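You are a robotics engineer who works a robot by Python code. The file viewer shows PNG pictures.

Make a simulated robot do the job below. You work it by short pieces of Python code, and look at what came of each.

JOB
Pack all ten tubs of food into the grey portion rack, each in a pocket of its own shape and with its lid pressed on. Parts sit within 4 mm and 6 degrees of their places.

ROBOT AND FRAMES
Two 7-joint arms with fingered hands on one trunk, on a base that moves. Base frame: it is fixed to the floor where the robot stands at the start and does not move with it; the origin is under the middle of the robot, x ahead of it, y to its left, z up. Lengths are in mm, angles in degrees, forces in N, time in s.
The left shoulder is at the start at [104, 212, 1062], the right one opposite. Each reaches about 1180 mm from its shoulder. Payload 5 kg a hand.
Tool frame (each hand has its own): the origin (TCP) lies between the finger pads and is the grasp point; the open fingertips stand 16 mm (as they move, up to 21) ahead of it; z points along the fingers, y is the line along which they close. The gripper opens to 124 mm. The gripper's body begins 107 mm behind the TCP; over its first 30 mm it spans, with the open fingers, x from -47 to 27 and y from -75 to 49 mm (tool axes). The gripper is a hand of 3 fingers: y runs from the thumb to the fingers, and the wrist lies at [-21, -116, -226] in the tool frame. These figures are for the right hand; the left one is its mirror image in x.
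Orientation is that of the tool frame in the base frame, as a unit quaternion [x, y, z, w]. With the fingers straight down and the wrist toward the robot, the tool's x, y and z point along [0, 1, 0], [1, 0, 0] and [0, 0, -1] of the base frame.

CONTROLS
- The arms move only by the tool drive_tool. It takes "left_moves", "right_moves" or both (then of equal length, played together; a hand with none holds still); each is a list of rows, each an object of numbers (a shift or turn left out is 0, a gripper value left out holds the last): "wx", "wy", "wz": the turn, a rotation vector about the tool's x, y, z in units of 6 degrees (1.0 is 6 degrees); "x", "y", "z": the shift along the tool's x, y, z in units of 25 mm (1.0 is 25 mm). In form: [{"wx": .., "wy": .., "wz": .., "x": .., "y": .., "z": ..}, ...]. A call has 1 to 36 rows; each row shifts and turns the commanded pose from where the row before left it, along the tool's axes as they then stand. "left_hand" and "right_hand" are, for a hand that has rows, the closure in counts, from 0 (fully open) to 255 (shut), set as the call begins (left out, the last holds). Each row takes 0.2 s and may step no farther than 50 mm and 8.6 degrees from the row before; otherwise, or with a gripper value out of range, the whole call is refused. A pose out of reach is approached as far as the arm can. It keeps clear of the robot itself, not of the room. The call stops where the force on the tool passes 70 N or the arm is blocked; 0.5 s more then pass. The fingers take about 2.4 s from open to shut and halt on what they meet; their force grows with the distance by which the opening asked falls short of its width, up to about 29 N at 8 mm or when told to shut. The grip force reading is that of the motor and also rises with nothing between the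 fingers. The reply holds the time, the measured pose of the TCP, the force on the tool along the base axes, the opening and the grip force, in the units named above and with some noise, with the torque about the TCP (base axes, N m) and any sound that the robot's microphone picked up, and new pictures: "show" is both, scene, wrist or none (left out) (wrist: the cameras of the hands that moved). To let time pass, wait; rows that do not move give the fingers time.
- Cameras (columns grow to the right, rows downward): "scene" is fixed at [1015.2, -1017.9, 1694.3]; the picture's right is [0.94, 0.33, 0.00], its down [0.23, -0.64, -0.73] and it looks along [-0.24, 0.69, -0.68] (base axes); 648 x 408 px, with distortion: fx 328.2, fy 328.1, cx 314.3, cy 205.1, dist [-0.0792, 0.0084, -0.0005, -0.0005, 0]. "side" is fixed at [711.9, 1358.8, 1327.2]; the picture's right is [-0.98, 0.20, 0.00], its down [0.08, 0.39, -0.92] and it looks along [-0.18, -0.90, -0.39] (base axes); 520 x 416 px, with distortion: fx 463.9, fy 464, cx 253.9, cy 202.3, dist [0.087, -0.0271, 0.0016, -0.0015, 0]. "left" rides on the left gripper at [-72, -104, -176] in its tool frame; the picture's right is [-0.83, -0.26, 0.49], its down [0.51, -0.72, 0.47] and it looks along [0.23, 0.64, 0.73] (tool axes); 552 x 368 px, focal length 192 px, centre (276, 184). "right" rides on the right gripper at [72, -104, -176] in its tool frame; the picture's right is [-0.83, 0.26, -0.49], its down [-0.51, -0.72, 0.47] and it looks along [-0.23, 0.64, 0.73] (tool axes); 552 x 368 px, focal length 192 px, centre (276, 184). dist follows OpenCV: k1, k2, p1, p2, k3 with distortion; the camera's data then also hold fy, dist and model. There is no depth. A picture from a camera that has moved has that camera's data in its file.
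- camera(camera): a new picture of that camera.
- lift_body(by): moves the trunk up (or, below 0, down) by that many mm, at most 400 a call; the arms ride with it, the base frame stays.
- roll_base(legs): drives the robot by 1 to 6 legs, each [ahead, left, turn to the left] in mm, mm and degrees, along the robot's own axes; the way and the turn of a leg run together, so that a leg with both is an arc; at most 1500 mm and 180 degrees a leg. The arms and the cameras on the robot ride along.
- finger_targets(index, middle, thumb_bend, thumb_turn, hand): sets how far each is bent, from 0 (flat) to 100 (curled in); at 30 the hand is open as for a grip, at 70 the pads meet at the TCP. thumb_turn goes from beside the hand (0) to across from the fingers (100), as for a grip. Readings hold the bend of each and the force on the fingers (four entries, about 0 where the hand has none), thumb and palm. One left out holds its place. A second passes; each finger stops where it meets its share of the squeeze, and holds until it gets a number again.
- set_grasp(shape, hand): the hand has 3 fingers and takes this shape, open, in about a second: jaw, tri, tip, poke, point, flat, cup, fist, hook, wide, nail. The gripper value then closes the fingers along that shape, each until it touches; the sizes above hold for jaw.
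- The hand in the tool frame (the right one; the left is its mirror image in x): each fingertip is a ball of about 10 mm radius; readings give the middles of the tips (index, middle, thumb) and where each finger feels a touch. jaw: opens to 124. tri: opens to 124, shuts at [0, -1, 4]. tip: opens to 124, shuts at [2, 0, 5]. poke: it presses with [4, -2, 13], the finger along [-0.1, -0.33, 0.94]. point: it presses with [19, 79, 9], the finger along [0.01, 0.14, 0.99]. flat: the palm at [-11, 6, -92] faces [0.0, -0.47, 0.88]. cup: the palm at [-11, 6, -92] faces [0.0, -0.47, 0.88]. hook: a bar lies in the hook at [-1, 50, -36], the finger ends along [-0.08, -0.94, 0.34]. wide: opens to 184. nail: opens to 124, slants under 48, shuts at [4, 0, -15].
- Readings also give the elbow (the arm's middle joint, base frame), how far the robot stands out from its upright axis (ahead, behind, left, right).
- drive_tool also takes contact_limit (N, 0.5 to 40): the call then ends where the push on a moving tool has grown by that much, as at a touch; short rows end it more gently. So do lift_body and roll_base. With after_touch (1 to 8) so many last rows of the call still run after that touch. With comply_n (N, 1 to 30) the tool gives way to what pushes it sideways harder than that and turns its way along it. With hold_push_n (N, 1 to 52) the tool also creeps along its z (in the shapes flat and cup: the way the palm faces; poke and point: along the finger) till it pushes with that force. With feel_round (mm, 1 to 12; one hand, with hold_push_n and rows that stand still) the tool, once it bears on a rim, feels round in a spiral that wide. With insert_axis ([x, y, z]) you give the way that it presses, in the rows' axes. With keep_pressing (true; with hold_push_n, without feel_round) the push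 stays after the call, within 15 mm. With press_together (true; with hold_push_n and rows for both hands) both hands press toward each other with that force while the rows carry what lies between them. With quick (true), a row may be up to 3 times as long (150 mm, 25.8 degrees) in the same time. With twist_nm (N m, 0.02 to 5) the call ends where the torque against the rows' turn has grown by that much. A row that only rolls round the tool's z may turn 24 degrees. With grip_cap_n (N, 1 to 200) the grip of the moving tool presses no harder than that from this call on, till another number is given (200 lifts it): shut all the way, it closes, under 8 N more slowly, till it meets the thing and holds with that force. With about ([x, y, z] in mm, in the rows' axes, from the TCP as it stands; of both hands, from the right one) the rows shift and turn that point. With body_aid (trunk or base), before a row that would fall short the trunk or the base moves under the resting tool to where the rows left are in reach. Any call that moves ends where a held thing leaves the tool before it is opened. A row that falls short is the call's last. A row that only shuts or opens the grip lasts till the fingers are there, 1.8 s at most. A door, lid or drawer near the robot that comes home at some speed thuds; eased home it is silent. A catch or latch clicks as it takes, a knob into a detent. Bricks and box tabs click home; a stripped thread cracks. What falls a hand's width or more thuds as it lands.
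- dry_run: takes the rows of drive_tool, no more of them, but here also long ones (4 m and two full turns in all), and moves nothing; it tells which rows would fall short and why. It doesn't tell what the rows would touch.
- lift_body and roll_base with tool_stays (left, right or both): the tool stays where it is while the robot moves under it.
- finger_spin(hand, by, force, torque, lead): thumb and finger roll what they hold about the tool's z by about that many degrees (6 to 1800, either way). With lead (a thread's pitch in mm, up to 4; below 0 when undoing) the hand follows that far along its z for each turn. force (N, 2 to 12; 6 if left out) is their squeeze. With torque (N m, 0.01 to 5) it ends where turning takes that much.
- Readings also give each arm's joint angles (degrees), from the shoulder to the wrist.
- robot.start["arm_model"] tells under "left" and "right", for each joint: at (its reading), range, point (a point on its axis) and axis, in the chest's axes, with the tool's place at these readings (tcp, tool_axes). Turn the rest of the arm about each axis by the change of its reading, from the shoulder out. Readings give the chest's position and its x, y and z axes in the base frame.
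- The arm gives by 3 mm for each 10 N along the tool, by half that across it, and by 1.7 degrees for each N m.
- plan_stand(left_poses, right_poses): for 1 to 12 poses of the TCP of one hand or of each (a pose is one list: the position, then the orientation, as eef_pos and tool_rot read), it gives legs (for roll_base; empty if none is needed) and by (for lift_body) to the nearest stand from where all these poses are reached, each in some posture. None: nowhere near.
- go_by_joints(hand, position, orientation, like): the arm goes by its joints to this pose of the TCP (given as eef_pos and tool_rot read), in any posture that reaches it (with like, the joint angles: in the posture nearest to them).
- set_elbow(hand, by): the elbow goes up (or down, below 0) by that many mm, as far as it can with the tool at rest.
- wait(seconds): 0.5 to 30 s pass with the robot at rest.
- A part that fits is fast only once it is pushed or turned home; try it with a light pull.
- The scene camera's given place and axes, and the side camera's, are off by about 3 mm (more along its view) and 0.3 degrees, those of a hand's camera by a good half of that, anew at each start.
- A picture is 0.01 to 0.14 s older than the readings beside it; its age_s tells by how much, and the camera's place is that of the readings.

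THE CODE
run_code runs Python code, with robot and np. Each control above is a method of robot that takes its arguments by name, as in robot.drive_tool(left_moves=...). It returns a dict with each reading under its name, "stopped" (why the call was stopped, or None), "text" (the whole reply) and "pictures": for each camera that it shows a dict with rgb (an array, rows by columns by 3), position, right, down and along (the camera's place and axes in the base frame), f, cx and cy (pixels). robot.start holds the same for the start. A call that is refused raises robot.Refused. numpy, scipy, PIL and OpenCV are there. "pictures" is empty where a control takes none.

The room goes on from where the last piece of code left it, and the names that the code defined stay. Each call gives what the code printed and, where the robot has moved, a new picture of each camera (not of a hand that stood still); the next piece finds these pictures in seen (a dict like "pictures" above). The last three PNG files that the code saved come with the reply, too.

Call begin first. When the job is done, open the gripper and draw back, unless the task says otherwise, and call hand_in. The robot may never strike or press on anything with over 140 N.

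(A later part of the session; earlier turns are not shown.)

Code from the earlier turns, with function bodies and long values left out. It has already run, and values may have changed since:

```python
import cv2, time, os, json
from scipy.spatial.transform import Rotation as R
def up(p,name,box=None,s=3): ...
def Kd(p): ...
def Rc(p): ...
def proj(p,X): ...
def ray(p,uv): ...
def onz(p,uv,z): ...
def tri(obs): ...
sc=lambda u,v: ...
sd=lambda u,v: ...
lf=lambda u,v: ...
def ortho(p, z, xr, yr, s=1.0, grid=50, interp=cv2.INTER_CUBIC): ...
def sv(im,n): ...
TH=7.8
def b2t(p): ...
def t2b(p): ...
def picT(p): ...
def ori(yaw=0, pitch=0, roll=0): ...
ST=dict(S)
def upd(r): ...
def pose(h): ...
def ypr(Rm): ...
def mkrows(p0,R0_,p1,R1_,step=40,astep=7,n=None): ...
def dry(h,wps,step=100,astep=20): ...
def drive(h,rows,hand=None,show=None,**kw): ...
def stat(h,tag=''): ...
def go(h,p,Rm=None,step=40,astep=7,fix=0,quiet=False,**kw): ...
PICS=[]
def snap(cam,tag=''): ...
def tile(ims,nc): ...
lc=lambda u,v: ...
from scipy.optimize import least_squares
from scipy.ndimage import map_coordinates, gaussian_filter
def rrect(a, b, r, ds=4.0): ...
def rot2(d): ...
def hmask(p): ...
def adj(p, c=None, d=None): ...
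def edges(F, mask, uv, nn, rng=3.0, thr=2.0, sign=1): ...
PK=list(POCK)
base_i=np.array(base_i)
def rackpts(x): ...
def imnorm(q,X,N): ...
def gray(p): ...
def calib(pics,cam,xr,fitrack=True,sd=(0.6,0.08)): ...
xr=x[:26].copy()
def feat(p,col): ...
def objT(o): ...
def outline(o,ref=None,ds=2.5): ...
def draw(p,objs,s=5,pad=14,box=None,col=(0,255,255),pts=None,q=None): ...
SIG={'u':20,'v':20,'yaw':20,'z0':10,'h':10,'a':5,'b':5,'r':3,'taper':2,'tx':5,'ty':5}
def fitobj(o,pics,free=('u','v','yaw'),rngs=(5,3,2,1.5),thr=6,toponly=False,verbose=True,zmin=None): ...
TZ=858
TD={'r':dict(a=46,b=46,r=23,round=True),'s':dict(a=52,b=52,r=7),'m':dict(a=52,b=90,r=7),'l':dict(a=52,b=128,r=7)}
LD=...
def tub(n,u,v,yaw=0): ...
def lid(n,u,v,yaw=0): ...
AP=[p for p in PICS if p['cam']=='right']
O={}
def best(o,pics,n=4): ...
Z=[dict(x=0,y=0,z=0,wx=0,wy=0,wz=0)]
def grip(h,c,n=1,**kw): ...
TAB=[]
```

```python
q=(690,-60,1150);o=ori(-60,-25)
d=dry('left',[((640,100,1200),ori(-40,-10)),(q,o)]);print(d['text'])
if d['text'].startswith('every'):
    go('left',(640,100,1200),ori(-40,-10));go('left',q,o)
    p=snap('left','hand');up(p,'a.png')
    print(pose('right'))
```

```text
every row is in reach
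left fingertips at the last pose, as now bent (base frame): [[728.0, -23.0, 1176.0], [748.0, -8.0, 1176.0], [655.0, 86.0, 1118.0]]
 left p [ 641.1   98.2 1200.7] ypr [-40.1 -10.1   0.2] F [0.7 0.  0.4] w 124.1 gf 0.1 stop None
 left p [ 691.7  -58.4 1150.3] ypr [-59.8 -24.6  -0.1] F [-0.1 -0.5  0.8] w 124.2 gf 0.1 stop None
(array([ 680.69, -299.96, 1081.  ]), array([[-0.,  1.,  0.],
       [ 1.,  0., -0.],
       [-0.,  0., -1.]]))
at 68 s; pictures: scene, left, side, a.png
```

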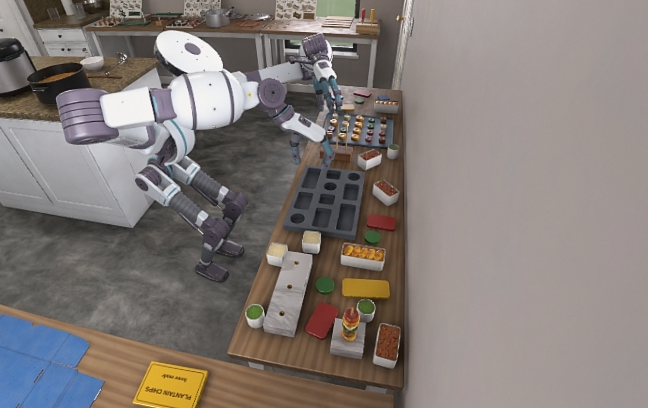

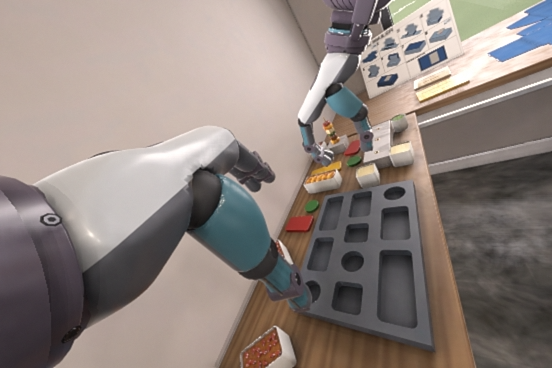

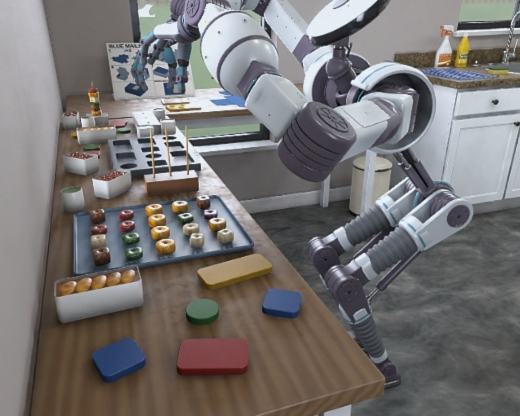

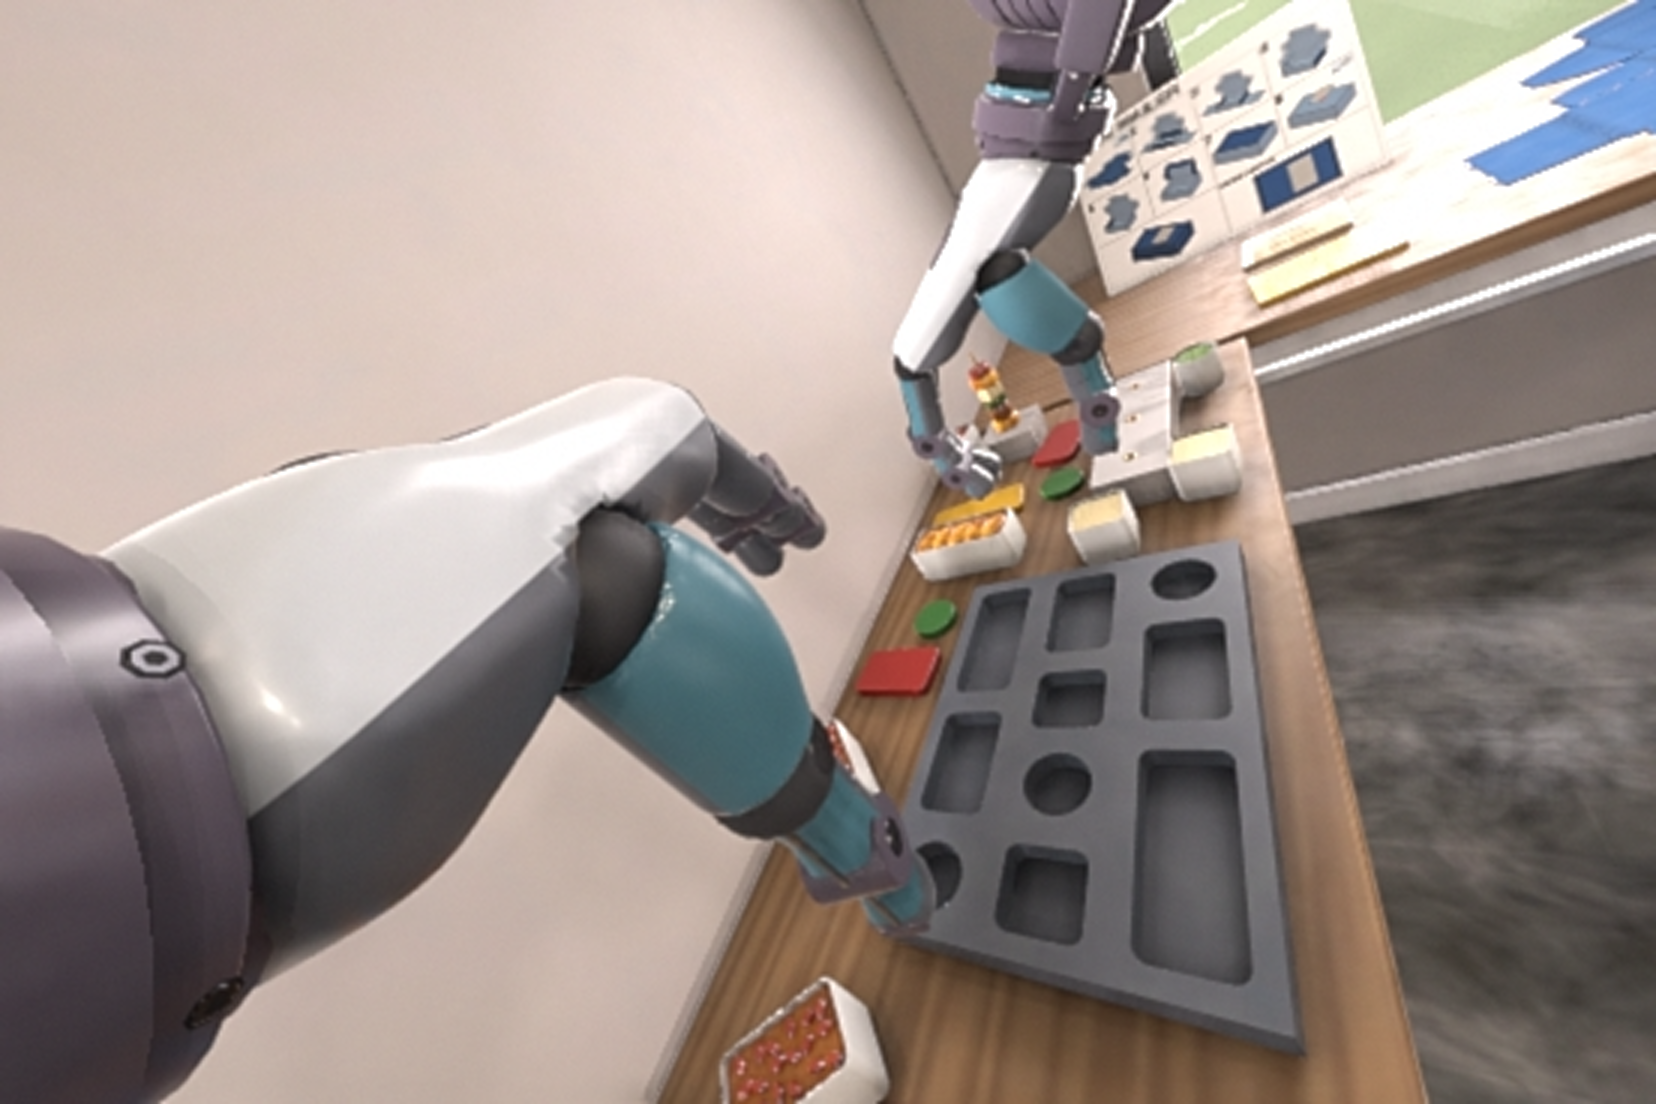

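```python
def planeview(p,org,e1,e2,r1,r2,s=4,grid=10):
    a=np.arange(r1[0],r1[1],1/s);b=np.arange(r2[0],r2[1],1/s);A,B=np.meshgrid(a,b)
    Q=org+A.reshape(-1,1)*e1+B.reshape(-1,1)*e2;uv=proj(adj(p),Q)
    im=cv2.remap(p['rgb'],uv[:,0].reshape(A.shape).astype('f4'),uv[:,1].reshape(A.shape).astype('f4'),cv2.INTER_CUBIC);ov=im.copy()
    for x in range(int(np.ceil(r1[0]/grid))*grid,r1[1],grid): cv2.line(ov,(int((x-r1[0])*s),0),(int((x-r1[0])*s),im.shape[0]),(0,255,255) if x%50 else (255,255,0),1)
    for y in range(int(np.ceil(r2[0]/grid))*grid,r2[1],grid): cv2.line(ov,(0,int((y-r2[0])*s)),(im.shape[1],int((y-r2[0])*s)),(0,255,255) if y%50 else (255,255,0),1)
    im=cv2.addWeighted(im,.7,ov,.3,0)
    for x in range(int(np.ceil(r1[0]/50))*50,r1[1],50): cv2.putText(im,str(x),(int((x-r1[0])*s)+2,12),0,0.5,(255,0,0),1)
    for y in range(int(np.ceil(r2[0]/50))*50,r2[1],50): cv2.putText(im,str(y),(2,int((y-r2[0])*s)-2),0,0.5,(255,0,0),1)
    return im
print(ST['left_joint angles'],b2t(ST['left_elbow']))
go('right',(680,-280,1230),ori(0))
ims=[]
for c in (130,90):
    grip('right',c,3);p=snap('left','hand');t,Rm=pose('right')
    ims.append(planeview(p,t+Rm[:,0]*5,Rm[:,1],Rm[:,2],(-130,100),(-170,30),3.8))
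sv(tile(ims,2),'a.png')
```

```text
[129.2, 50.2, -59.0, 117.2, 87.3, -59.1, 20.2] [ 506.05  494.9  1087.9 ]
 right p [ 679.  -279.6 1233.3] ypr [-0.2  0.2  0. ] F [-0.3  1.2  0.1] w 57.9 gf 0.0 stop None
at 71 s; pictures: scene, right, side, a.png
```

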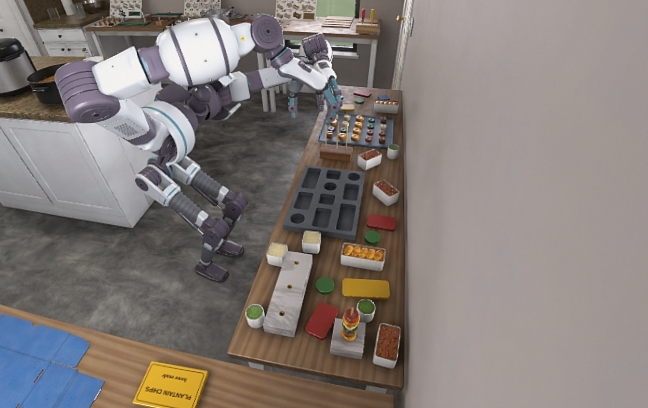

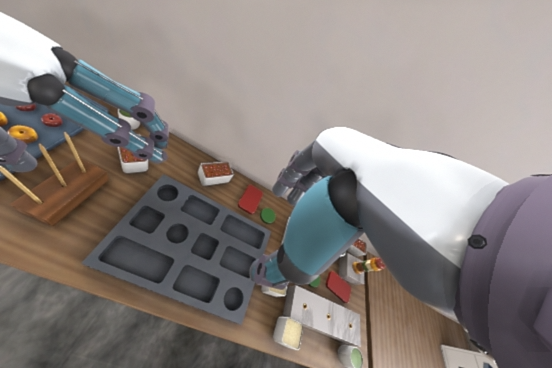

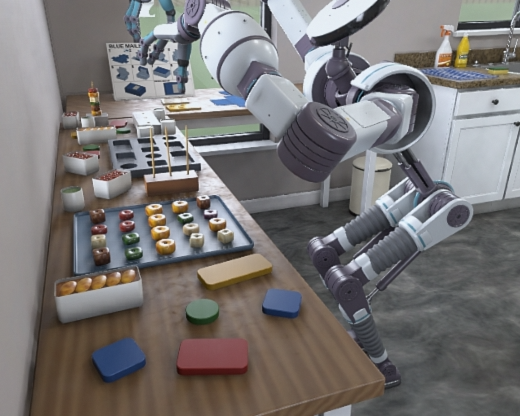

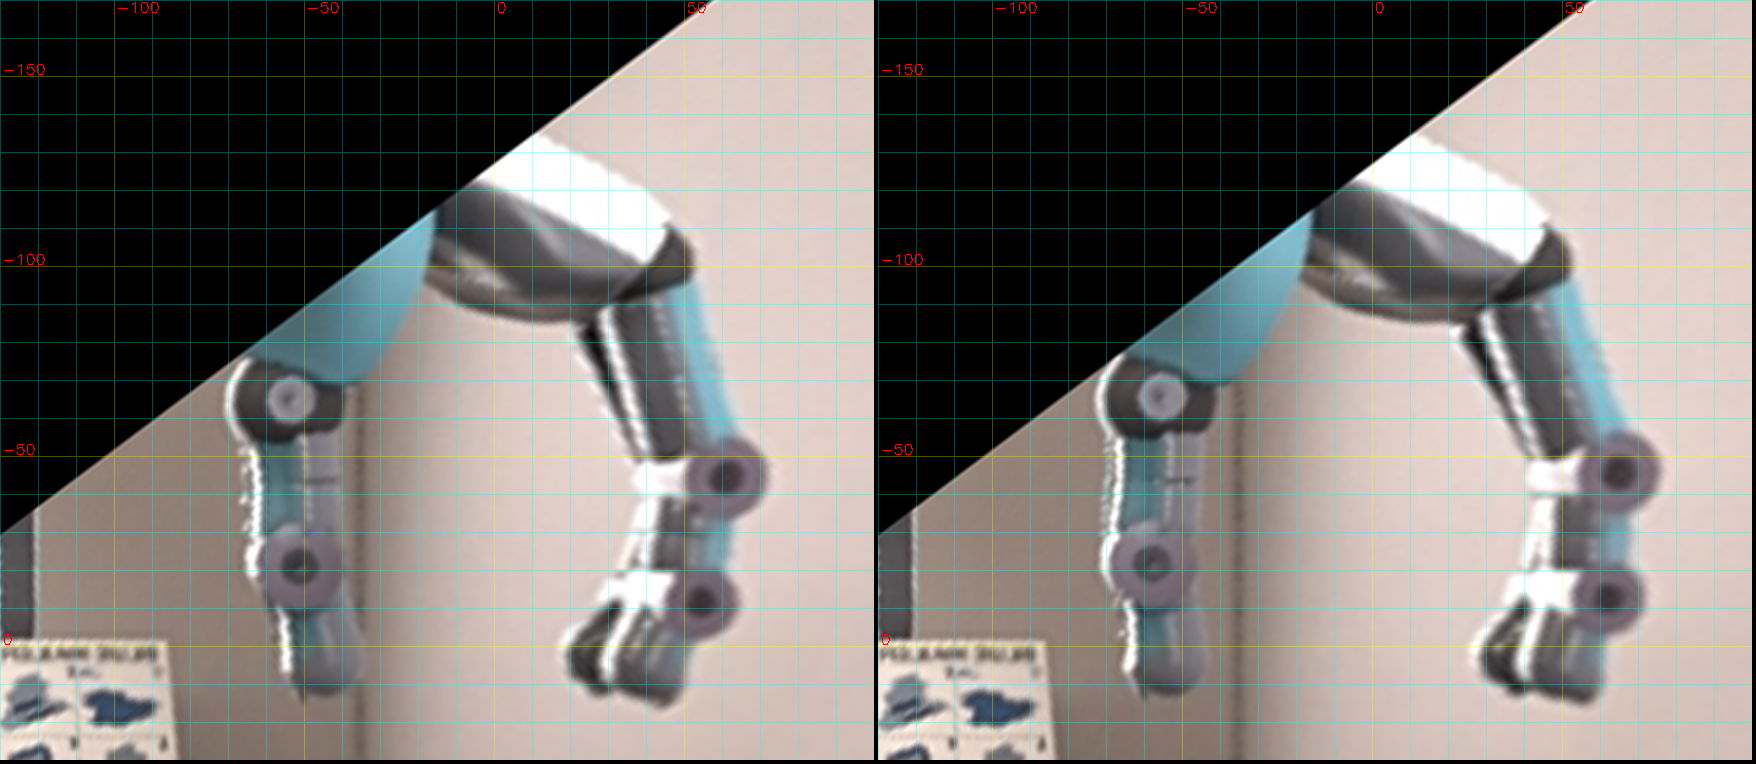

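```python
go('left',(640,100,1200),ori(-40,-10));go('left',(600,250,1220),ori(-20))
grip('right',190,2)
go('right',(625,-455,1050),ori(0));go('right',(625,-455,900),ori(0),fix=2)
def down(h,dz,lim=3,step=2.0,**kw):
    p0,R0_=pose(h);n=min(36,max(1,int(np.ceil(abs(dz)/step))))
    r=drive(h,mkrows(p0,R0_,p0+[0,0,-dz],R0_,n=n),contact_limit=lim,**kw);return r
r=down('right',30,3,1.5);stat('right');print(r['text'])
```

```text
left p [ 640.4  101.4 1198.5] ypr [-40.  -10.4  -0.2] F [ 0.  -0.6 -0.1] w 124.2 gf 0.1 stop None
 left p [ 599.4  251.8 1223.7] ypr [-20.    0.1  -0.1] F [0.2 0.3 0.4] w 124.2 gf 0.1 stop None
 right p [ 626.7 -455.4 1045.2] ypr [-0.2  0.2  0.2] F [ 0.3 -0.1 -0.4] w 31.2 gf 0.2 stop None
 right p [ 625.  -456.3  900.3] ypr [0.2 0.2 0. ] F [ 0.  -0.4 -0.2] w 31.2 gf 0.0 stop None
 right p [ 625.4 -455.8  875.9] ypr [0.2 0.2 0. ] F [ 0.  -0.4 -0.3] w 31.6 gf 0.0 stop stopped in row 18 (right hand): the force on the tool changed by as much as was asked; the commanded pose now lies on the row's line, as far along as the tool got
clock: 86.1
left_eef_pos: [559.9, 331.0, 1223.5]
left_tool_rot: [0.778, 0.628, 0.0, -0.001]
left_contact_force: [-0.4, -0.1, -0.1]
left_torque: [0.01, -0.03, 0.0]
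left_grip_width: 124.2
left_grip_force: 0.1
left_shape: jaw
left_bend: [30.0, 30.0, 30.0, 97.0]
left_finger forces: [0.0, 0.0, 0.0, 0.0, 0.1, 0.0]
left_fingertips: [[-9.1, 71.1, 3.9], [15.9, 72.5, 5.2], [-0.1, -71.5, 2.4]]
left_joint angles: [147.2, 69.6, -56.6, 116.4, 98.3, -103.3, 37.2]
left_elbow: [281.9, 648.2, 1148.5]
right_eef_pos: [681.5, -366.7, 875.9]
right_tool_rot: [0.656, 0.755, -0.001, -0.001]
right_contact_force: [0.1, -0.4, -0.3]
right_torque: [0.01, 0.02, 0.01]
right_grip_width: 31.6
right_grip_force: 0.0
right_shape: jaw
right_bend: [60.0, 60.0, 60.0, 100.0]
right_finger forces: [0.0, 0.0, 0.0, 0.0, 0.3, 0.0]
right_fingertips: [[8.0, 25.2, 5.1], [-15.9, 25.3, 5.0], [0.5, -27.0, 3.9]]
right_touch: [-, -, [5.1, -31.2, 17.4]]
right_joint angles: [3.9, 107.5, 30.9, 122.7, 75.1, -49.8, 44.4]
right_elbow: [216.8, -661.7, 1179.4]
right joints allow a turn about the tool's z of: [140.0, -200.0]
trunk travel left (down, up): [-250.0, 313.0]
robot x, y, heading: [0.6, -2.7, -0.2]
stands out: [758.0, 300.0, 740.0, 755.0]
chest position: [88.4, -0.3, 1074.8]
chest axes: [[0.7949, 0.0, -0.6068], [0.0, 1.0, 0.0], [0.6068, 0.0, 0.7949]]
stopped in row 18 (right hand): the force on the tool changed by as much as was asked; the commanded pose now lies on the row's line, as far along as the tool got
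at 86 s; pictures: scene, right, left, side
```

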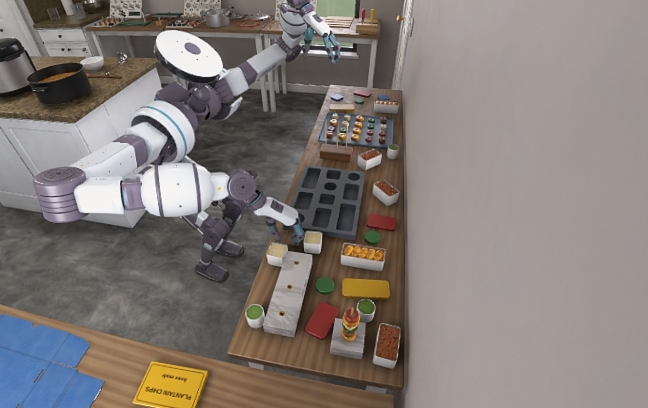

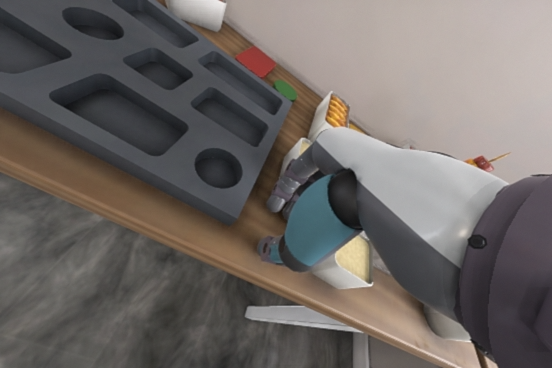

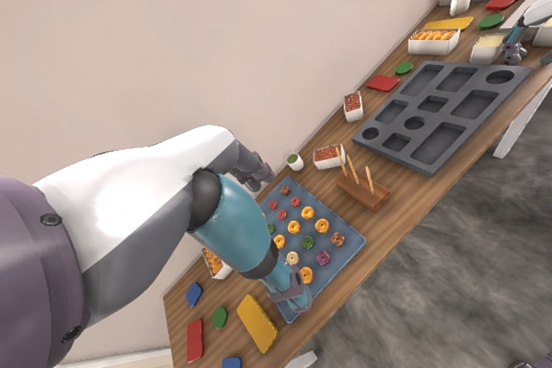

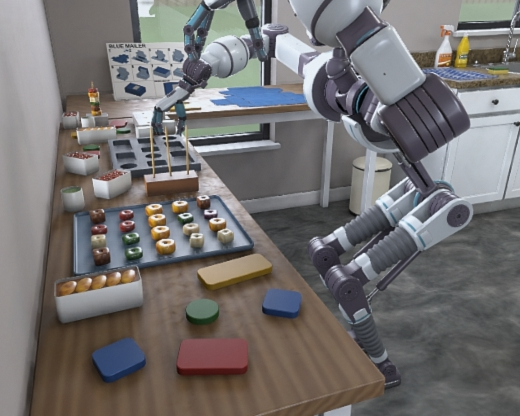

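```python
go('right',(620,-455,960),ori(0));go('right',(640,-560,1030),ori(0),hand=0);grip('right',0,4)
p1=snap('right','objs');ps2=snap('scene')
a=PICS[3]['rgb'][200:300,250:350];b=ps2['rgb'][200:300,250:350]
up(np.hstack([a,b]),'a.png',None,8)
TZ=860.5
for k in('sA','sB'):
    o=dict(O[k],z0=TZ,h=52);o0=fitobj(o,[PICS[i] for i in (14,15,16,19)]);o1=fitobj(o,[p1],rngs=(8,5,3,2,1.5))
sv(draw(p1,[fitobj(dict(O[k],z0=TZ,h=52),[PICS[i] for i in (14,15,16,19)],verbose=False) for k in('sA','sB')],6),'b.png')
```

```text
right p [ 619.9 -455.1  960.2] ypr [-0.3 -0.1  0.1] F [-0.1 -0.2 -0.6] w 31.6 gf 0.1 stop None
 right p [ 636.2 -561.9 1028.7] ypr [ 0.2 -0.   0.3] F [ 1.1 -0.1  0.4] w 95.5 gf 0.1 stop None
sA {'u': 716.3, 'v': -467.7, 'yaw': 4.8} n 283 med px 0.46
sA {'u': 720.9, 'v': -469.9, 'yaw': 5.4} n 65 med px 0.31
sB {'u': 623.1, 'v': -537.9, 'yaw': -4.5} n 157 med px 0.34
sB {'u': 622.1, 'v': -540.4, 'yaw': -4.2} n 74 med px 0.25
at 91 s; pictures: scene, right, side, a.png, b.png
```

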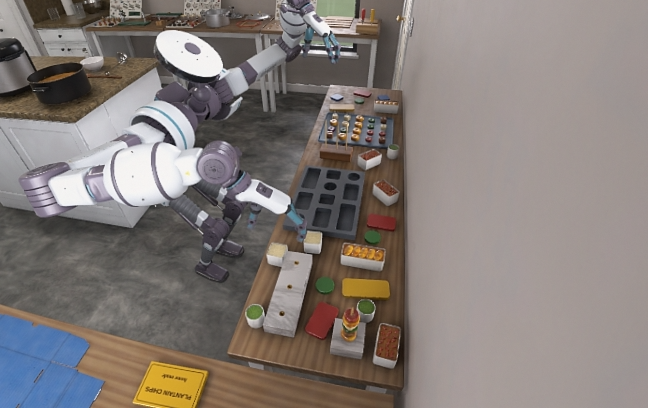

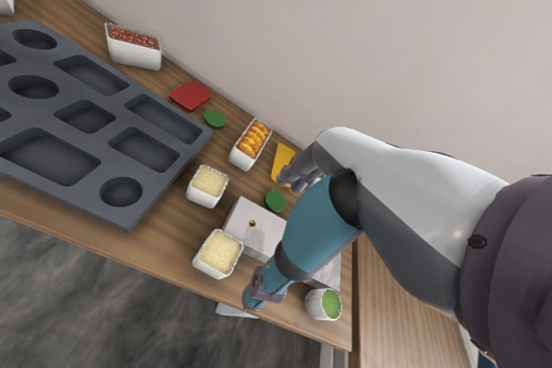

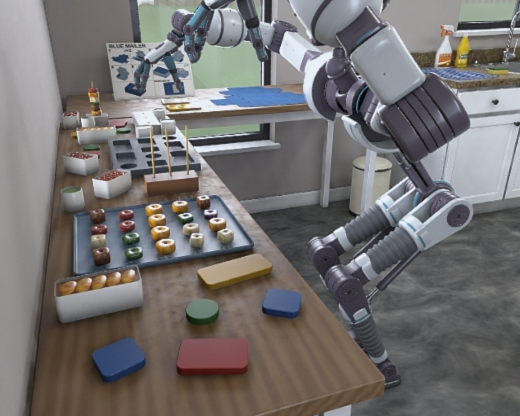

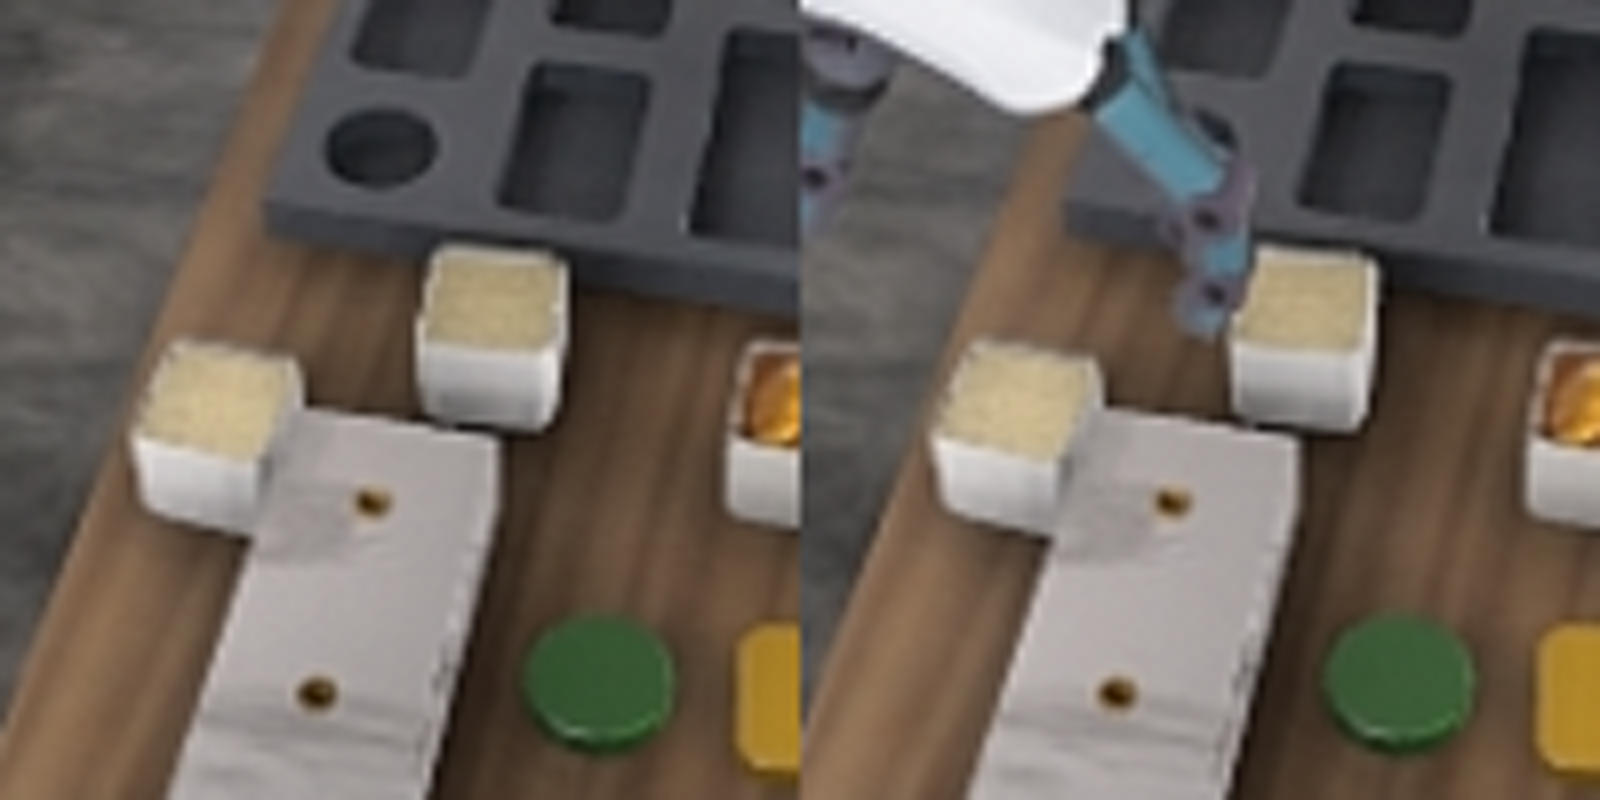

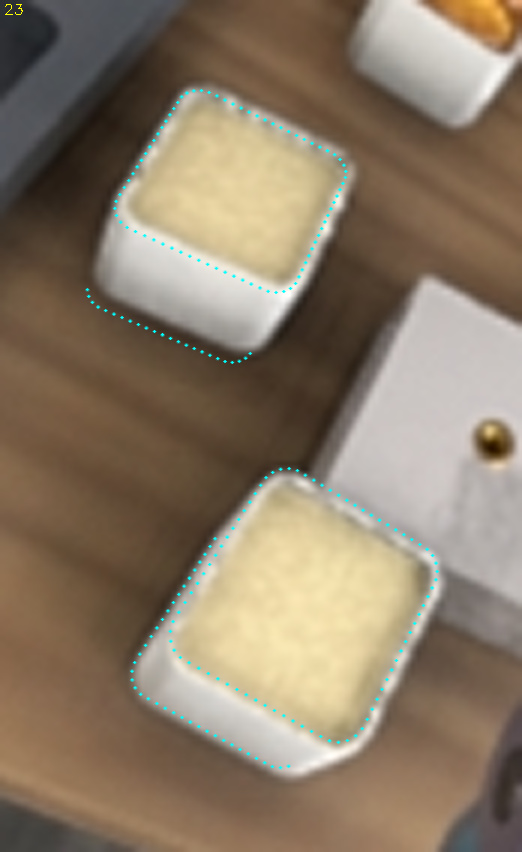

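```python
A0=[p for p in AP if p['id']<20]
for k in('sA','sB','lA','rA','rB','mA','mB','rC'):
    for h0 in (50,):
        o=fitobj(dict(O[k+'_f'],z0=TZ,h=h0,**{a:TD[k[0]][a] for a in 'abr'}),best(O[k],A0,8),free=('u','v','yaw','h','a','b','r','taper'),rngs=(3,2,1.5,1.2))
# lids: top face only, all round
def fitlid(o,pics,free=('u','v','yaw'),rngs=(4,2.5,1.5,1.2),verbose=True,thr=5):
    oo=dict(o,z0=o['z0']+o['h'],h=0);oo=fitobj(oo,pics,free,rngs,thr,verbose=verbose);return dict(oo,z0=oo['z0']-o['h'],h=o['h'])
def feat(p,col):
    key='G'+col
    if key not in p:
        im=p['rgb'].astype(float);r,g,b=im[...,0],im[...,1],im[...,2]
        F={'w':b,'green':1.5*g-r*1.0,'red':(r-g)*1.0,'yellow':(r+g)/2-b,'blue':(b-r*0.8)}[col]
        p[key]=gaussian_filter(F,0.5)
    return p[key]
for k in('Lr1','Lr2','Lm1','Lm2','Ll1'):
    O[k+'_f']=fitlid(dict(O[k+'_f'],z0=TZ,h=12.5,**LD[k[1]]),best(O[k],A0,8),free=('u','v','yaw','z0','a','b','r'))
```

```text
sA {'u': 716.6, 'v': -468.7, 'yaw': 4.8, 'h': 51.5, 'a': 52.8, 'b': 54.9, 'r': 8.6, 'taper': 2.3} n 452 med px 0.22
sB {'u': 621.8, 'v': -539.6, 'yaw': -4.4, 'h': 52.1, 'a': 55.2, 'b': 54.0, 'r': 8.9, 'taper': 2.4} n 418 med px 0.24
lA {'u': 884.1, 'v': -496.8, 'yaw': 88.6, 'h': 49.8, 'a': 57.3, 'b': 132.8, 'r': 11.0, 'taper': 3.9} n 1003 med px 0.19
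rA {'u': 622.2, 'v': -755.1, 'h': 50.4, 'a': 49.5, 'taper': 3.6} n 234 med px 0.29
rB {'u': 909.7, 'v': -681.4, 'h': 50.9, 'a': 48.4, 'taper': 3.1} n 262 med px 0.25
mA {'u': 941.2, 'v': -173.5, 'yaw': 43.9, 'h': 48.3, 'a': 56.1, 'b': 95.0, 'r': 10.7, 'taper': 2.9} n 600 med px 0.09
mB {'u': 864.6, 'v': 34.7, 'yaw': -44.6, 'h': 49.4, 'a': 55.8, 'b': 92.7, 'r': 11.7, 'taper': 1.5} n 747 med px 0.12
rC {'u': 962.4, 'v': 115.2, 'h': 49.1, 'a': 49.5, 'taper': 2.7} n 197 med px 0.19
Lr1 {'u': 908.4, 'v': -392.2, 'z0': 871.5, 'a': 54.2} n 543 med px 0.15
Lr2 {'u': 785.0, 'v': -608.6, 'z0': 872.2, 'a': 54.0} n 505 med px 0.24
Lm1 {'u': 934.9, 'v': -315.0, 'yaw': 86.7, 'z0': 871.2, 'a': 60.7, 'b': 99.0, 'r': 13.8} n 905 med px 0.14
Lm2 {'u': 796.9, 'v': -719.1, 'yaw': -14.2, 'z0': 872.9, 'a': 61.1, 'b': 98.7, 'r': 13.8} n 591 med px 0.22
Ll1 {'u': 903.8, 'v': -597.0, 'yaw': 97.1, 'z0': 873.3, 'a': 60.4, 'b': 136.1, 'r': 13.1} n 969 med px 0.14
at 91 s; pictures: none, as the robot has not moved
```

```python
TD={'r':dict(a=48,b=48,r=24,round=True,taper=2.5),'s':dict(a=54,b=54,r=9,taper=2.3),'m':dict(a=54.5,b=92.5,r=9.5,taper=2.3),'l':dict(a=54.5,b=130.5,r=9.5,taper=2.3)}
LD={'r':dict(a=54,b=54,r=27,round=True,col='green'),'s':dict(a=60.5,b=60.5,r=13,col='blue'),'m':dict(a=60.5,b=98.5,r=13,col='red'),'l':dict(a=60.5,b=136.3,r=13,col='yellow')}
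def base(): 
    x,y,h=ST['robot x, y, heading'];p=b2t([x,y,0]);return np.array([p[0],p[1],h-TH])
def rollto(u,v,hd=0,**kw):
    b=base();legs=[]
    if abs(hd-b[2])>0.8: legs.append([0,0,float(hd-b[2])]);b[2]=hd
    d=rot2(-b[2])@(np.array([u,v])-b[:2]);legs.append([float(d[0]),float(d[1]),0])
    r=upd(robot.roll_base(legs=legs,**kw));print('base',base(),'stop',r['stopped']);return r
go('right',(560,-420,1160),ori(0))
r=rollto(110,-250);stat('right');stat('left')
r=upd(robot.lift_body(by=80));print(r['text'])
```

```text
right p [ 564.6 -422.1 1160.9] ypr [0.1 0.  0. ] F [-0.4  0.4  0.4] w 117.8 gf 0.1 stop None
base [ 107.85 -247.22    0.3 ] stop None
 right p [ 722.1 -587.9 1161.6] ypr [ 8.   0.1 -0.1] F [ 0.6 -0.5 -0.4] w 117.8 gf 0.1 stop None
 left p [ 666.7   82.5 1223.4] ypr [-12.3   0.1  -0.1] F [-0.2  1.1  0.4] w 124.2 gf 0.0 stop None
clock: 101.2
left_eef_pos: [650.8, 171.4, 1303.4]
left_tool_rot: [0.734, 0.68, -0.001, -0.001]
left_contact_force: [0.0, -0.4, -0.2]
left_torque: [0.02, -0.03, 0.0]
left_grip_width: 124.2
left_grip_force: 0.0
left_shape: jaw
left_bend: [30.0, 30.0, 30.0, 97.0]
left_finger forces: [0.0, 0.0, 0.0, 0.1, 0.0, 0.1]
left_fingertips: [[-9.1, 71.1, 3.9], [15.9, 72.5, 5.2], [-0.1, -71.5, 2.4]]
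left_joint angles: [124.7, 60.3, -32.4, 114.6, 90.4, -115.0, 37.1]
left_elbow: [392.9, 421.7, 1175.0]
right_eef_pos: [797.0, -485.0, 1239.8]
right_tool_rot: [0.603, 0.798, 0.0, 0.0]
right_contact_force: [0.6, -0.7, 0.6]
right_torque: [-0.02, 0.0, -0.01]
right_grip_width: 117.8
right_grip_force: 0.1
right_shape: jaw
right_bend: [31.0, 30.0, 34.0, 97.0]
right_finger forces: [0.1, 0.1, 0.0, 0.0, 0.0, 0.0]
right_fingertips: [[8.3, 69.5, 4.6], [-16.7, 71.1, 4.2], [0.1, -72.6, 2.3]]
right_joint angles: [27.7, 118.8, 32.5, 115.4, 107.8, -66.0, 32.8]
right_elbow: [367.5, -825.8, 1380.2]
trunk travel left (down, up): [-331.0, 233.0]
robot x, y, heading: [140.6, -230.6, 8.1]
stands out: [715.0, 288.0, 714.0, 718.0]
chest position: [210.7, -223.0, 1150.3]
chest axes: [[0.8258, 0.114, -0.5523], [-0.1368, 0.9906, 0.0], [0.5471, 0.0756, 0.8336]]
at 102 s; pictures: scene, right, left, side
```

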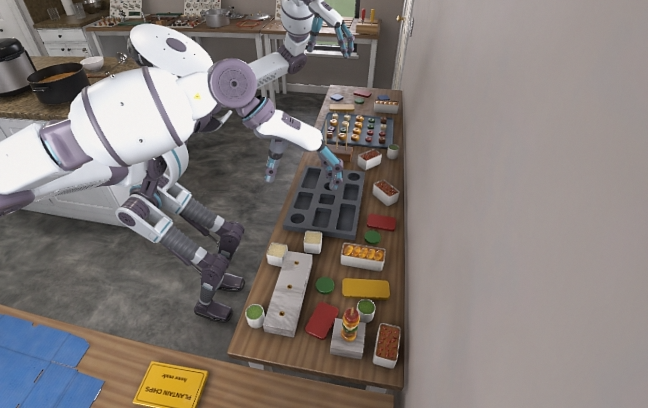

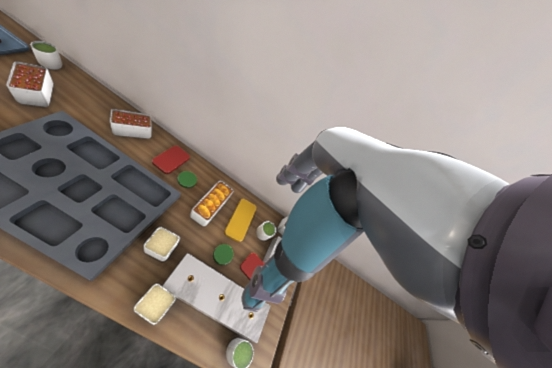

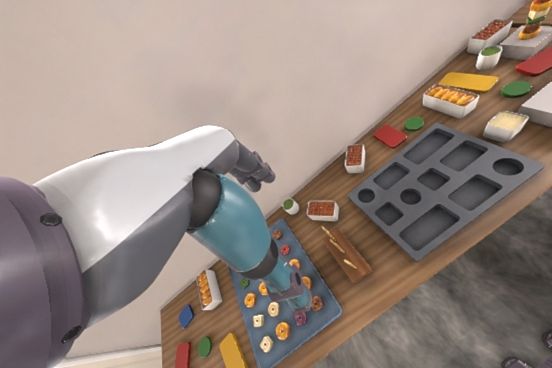

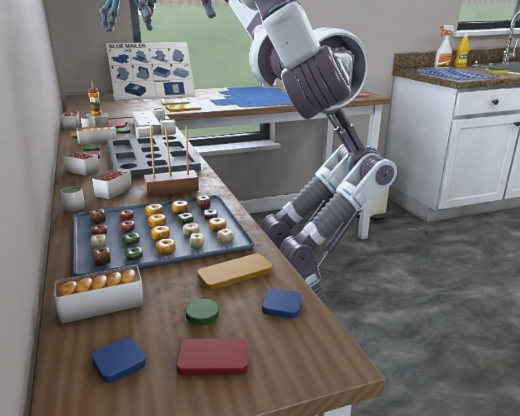

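```python
FILLED=set()
def rackoff(p,skip=None,rngs=(4,2,1.2),verbose=True):
    skip=FILLED if skip is None else skip
    X0,N=rackpts(xr);keep=np.array([PK[i] not in skip for i in base_i]);X0=X0[keep];N=N[keep]
    q=adj(p);c=X0.mean(0);x=np.zeros(4);G=gray(p)
    def T(x): return (X0-c)@R.from_euler('z',x[3],degrees=True).as_matrix().T+c+x[:3]
    for rng in rngs:
        uv,nn=imnorm(q,T(x),N);e,ok,b=edges(G,hmask(p),uv,nn,rng,2.5)
        def res(x):
            r=np.sum((proj(q,T(x)[ok])-e[ok])*nn[ok],1)/max(.4,rng/4);return np.r_[np.sign(r)*np.sqrt(np.log1p(r*r)),x/[10,10,5,2]]
        x=least_squares(res,x).x
    if verbose: print('rack offset seen',np.round(x,2),'n',ok.sum())
    return x
go('right',(700,-450,1080),ori(0),fix=1);p=snap('right','chk');rackoff(p)
go('right',(760,-400,1080),ori(45),fix=1);p=snap('right','chk');rackoff(p)
print(ST['right_joint angles'])
for roll in(12,-12): print(roll,ori(86,0,roll)@np.array([-21,-116,-226]))
```

```text
right p [ 698.5 -451.6 1081.5] ypr [0.1 0.2 0. ] F [ 0.6 -0.2  0.3] w 117.8 gf 0.1 stop None
rack offset seen [ 0.98  0.31 -0.65  0.05] n 757
 right p [ 759.8 -400.2 1079. ] ypr [44.9  0.4 -0.4] F [ 0.   0.1 -0.3] w 117.8 gf 0.1 stop None
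rack offset seen [ 1.49 -0.4  -0.26 -0.02] n 838
[-1.7, 128.7, 44.6, 119.6, 111.6, -40.9, 10.6]
12 [  59.27 -120.43  216.7 ]
-12 [ -34.47 -113.87  225.43]
at 111 s; pictures: scene, right, side
```

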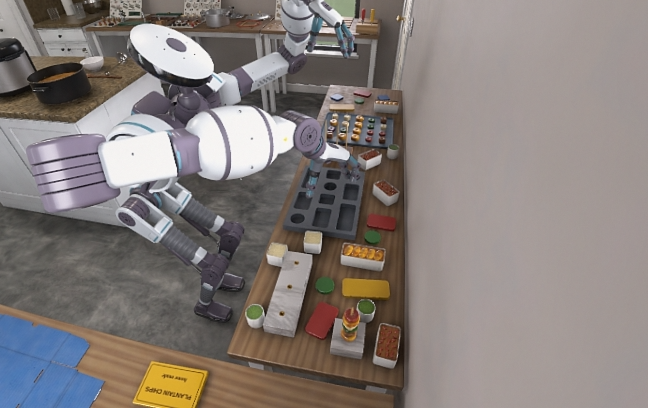

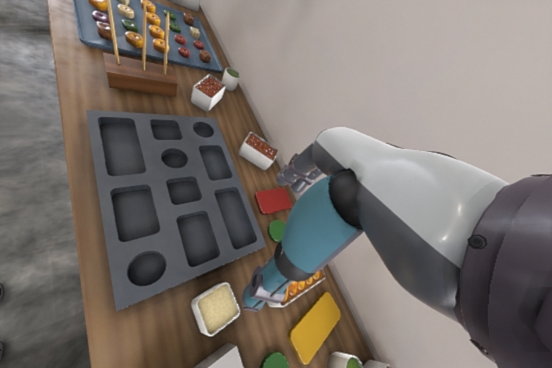

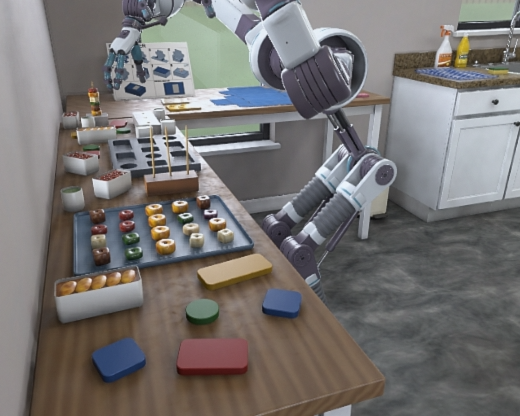

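```python
def cnt(w): return int(round(255*(1-w/124.)))
def tcp_for(c,Rm,xo=-2,h='right',yo=0):
    # TCP such that point c lies at tool (xo,yo,4.5)
    return np.asarray(c,float)-Rm@np.array([xo if h=='right' else -xo,yo,4.5])
def retype(n,**kw):
    o=dict(O[n+'_f']);o.update(z0=TZ,h=50 if n[0]!='L' else 12,**(TD[n[0]] if n[0]!='L' else LD[n[1]]));o.update(kw);return o
OB={k[:-2]:retype(k[:-2]) for k in O if k.endswith('_f')}
OB['sA'].update(u=721,v=-470,yaw=5.4)
go('right',(715,-530,1000),ori(5),fix=1,hand=0);pa=snap('right','sA')
go('right',(760,-520,990),ori(35),fix=1);pb=snap('right','sA')
OB['sA']=o=fitobj(OB['sA'],[pa,pb],rngs=(3,2,1.5))
sv(tile([draw(p,o,-600) for p in(pa,pb)],2),'a.png')
Rm=ori(o['yaw']);g=tcp_for((o['u'],o['v'],899.5),Rm)
go('right',g+[0,0,60],Rm,hand=cnt(80),fix=2)
p=snap('right');up(p,'b.png')
```

```text
right p [ 712.8 -531.8 1000.4] ypr [ 5.   0.  -0.2] F [-0.4  0.4  0. ] w 117.8 gf 0.0 stop None
 right p [ 759.1 -519.8  990.7] ypr [35.1  0.2  0.3] F [-0.1 -0.6 -0.4] w 117.8 gf 0.1 stop None
sA {'u': 719.8, 'v': -470.1, 'yaw': 4.6} n 136 med px 0.36
 right p [ 720.9 -468.8  963.1] ypr [ 4.7 -0.3 -0. ] F [ 0.3  0.4 -0.5] w 81.0 gf 0.1 stop None
at 124 s; pictures: scene, right, side, a.png, b.png
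```

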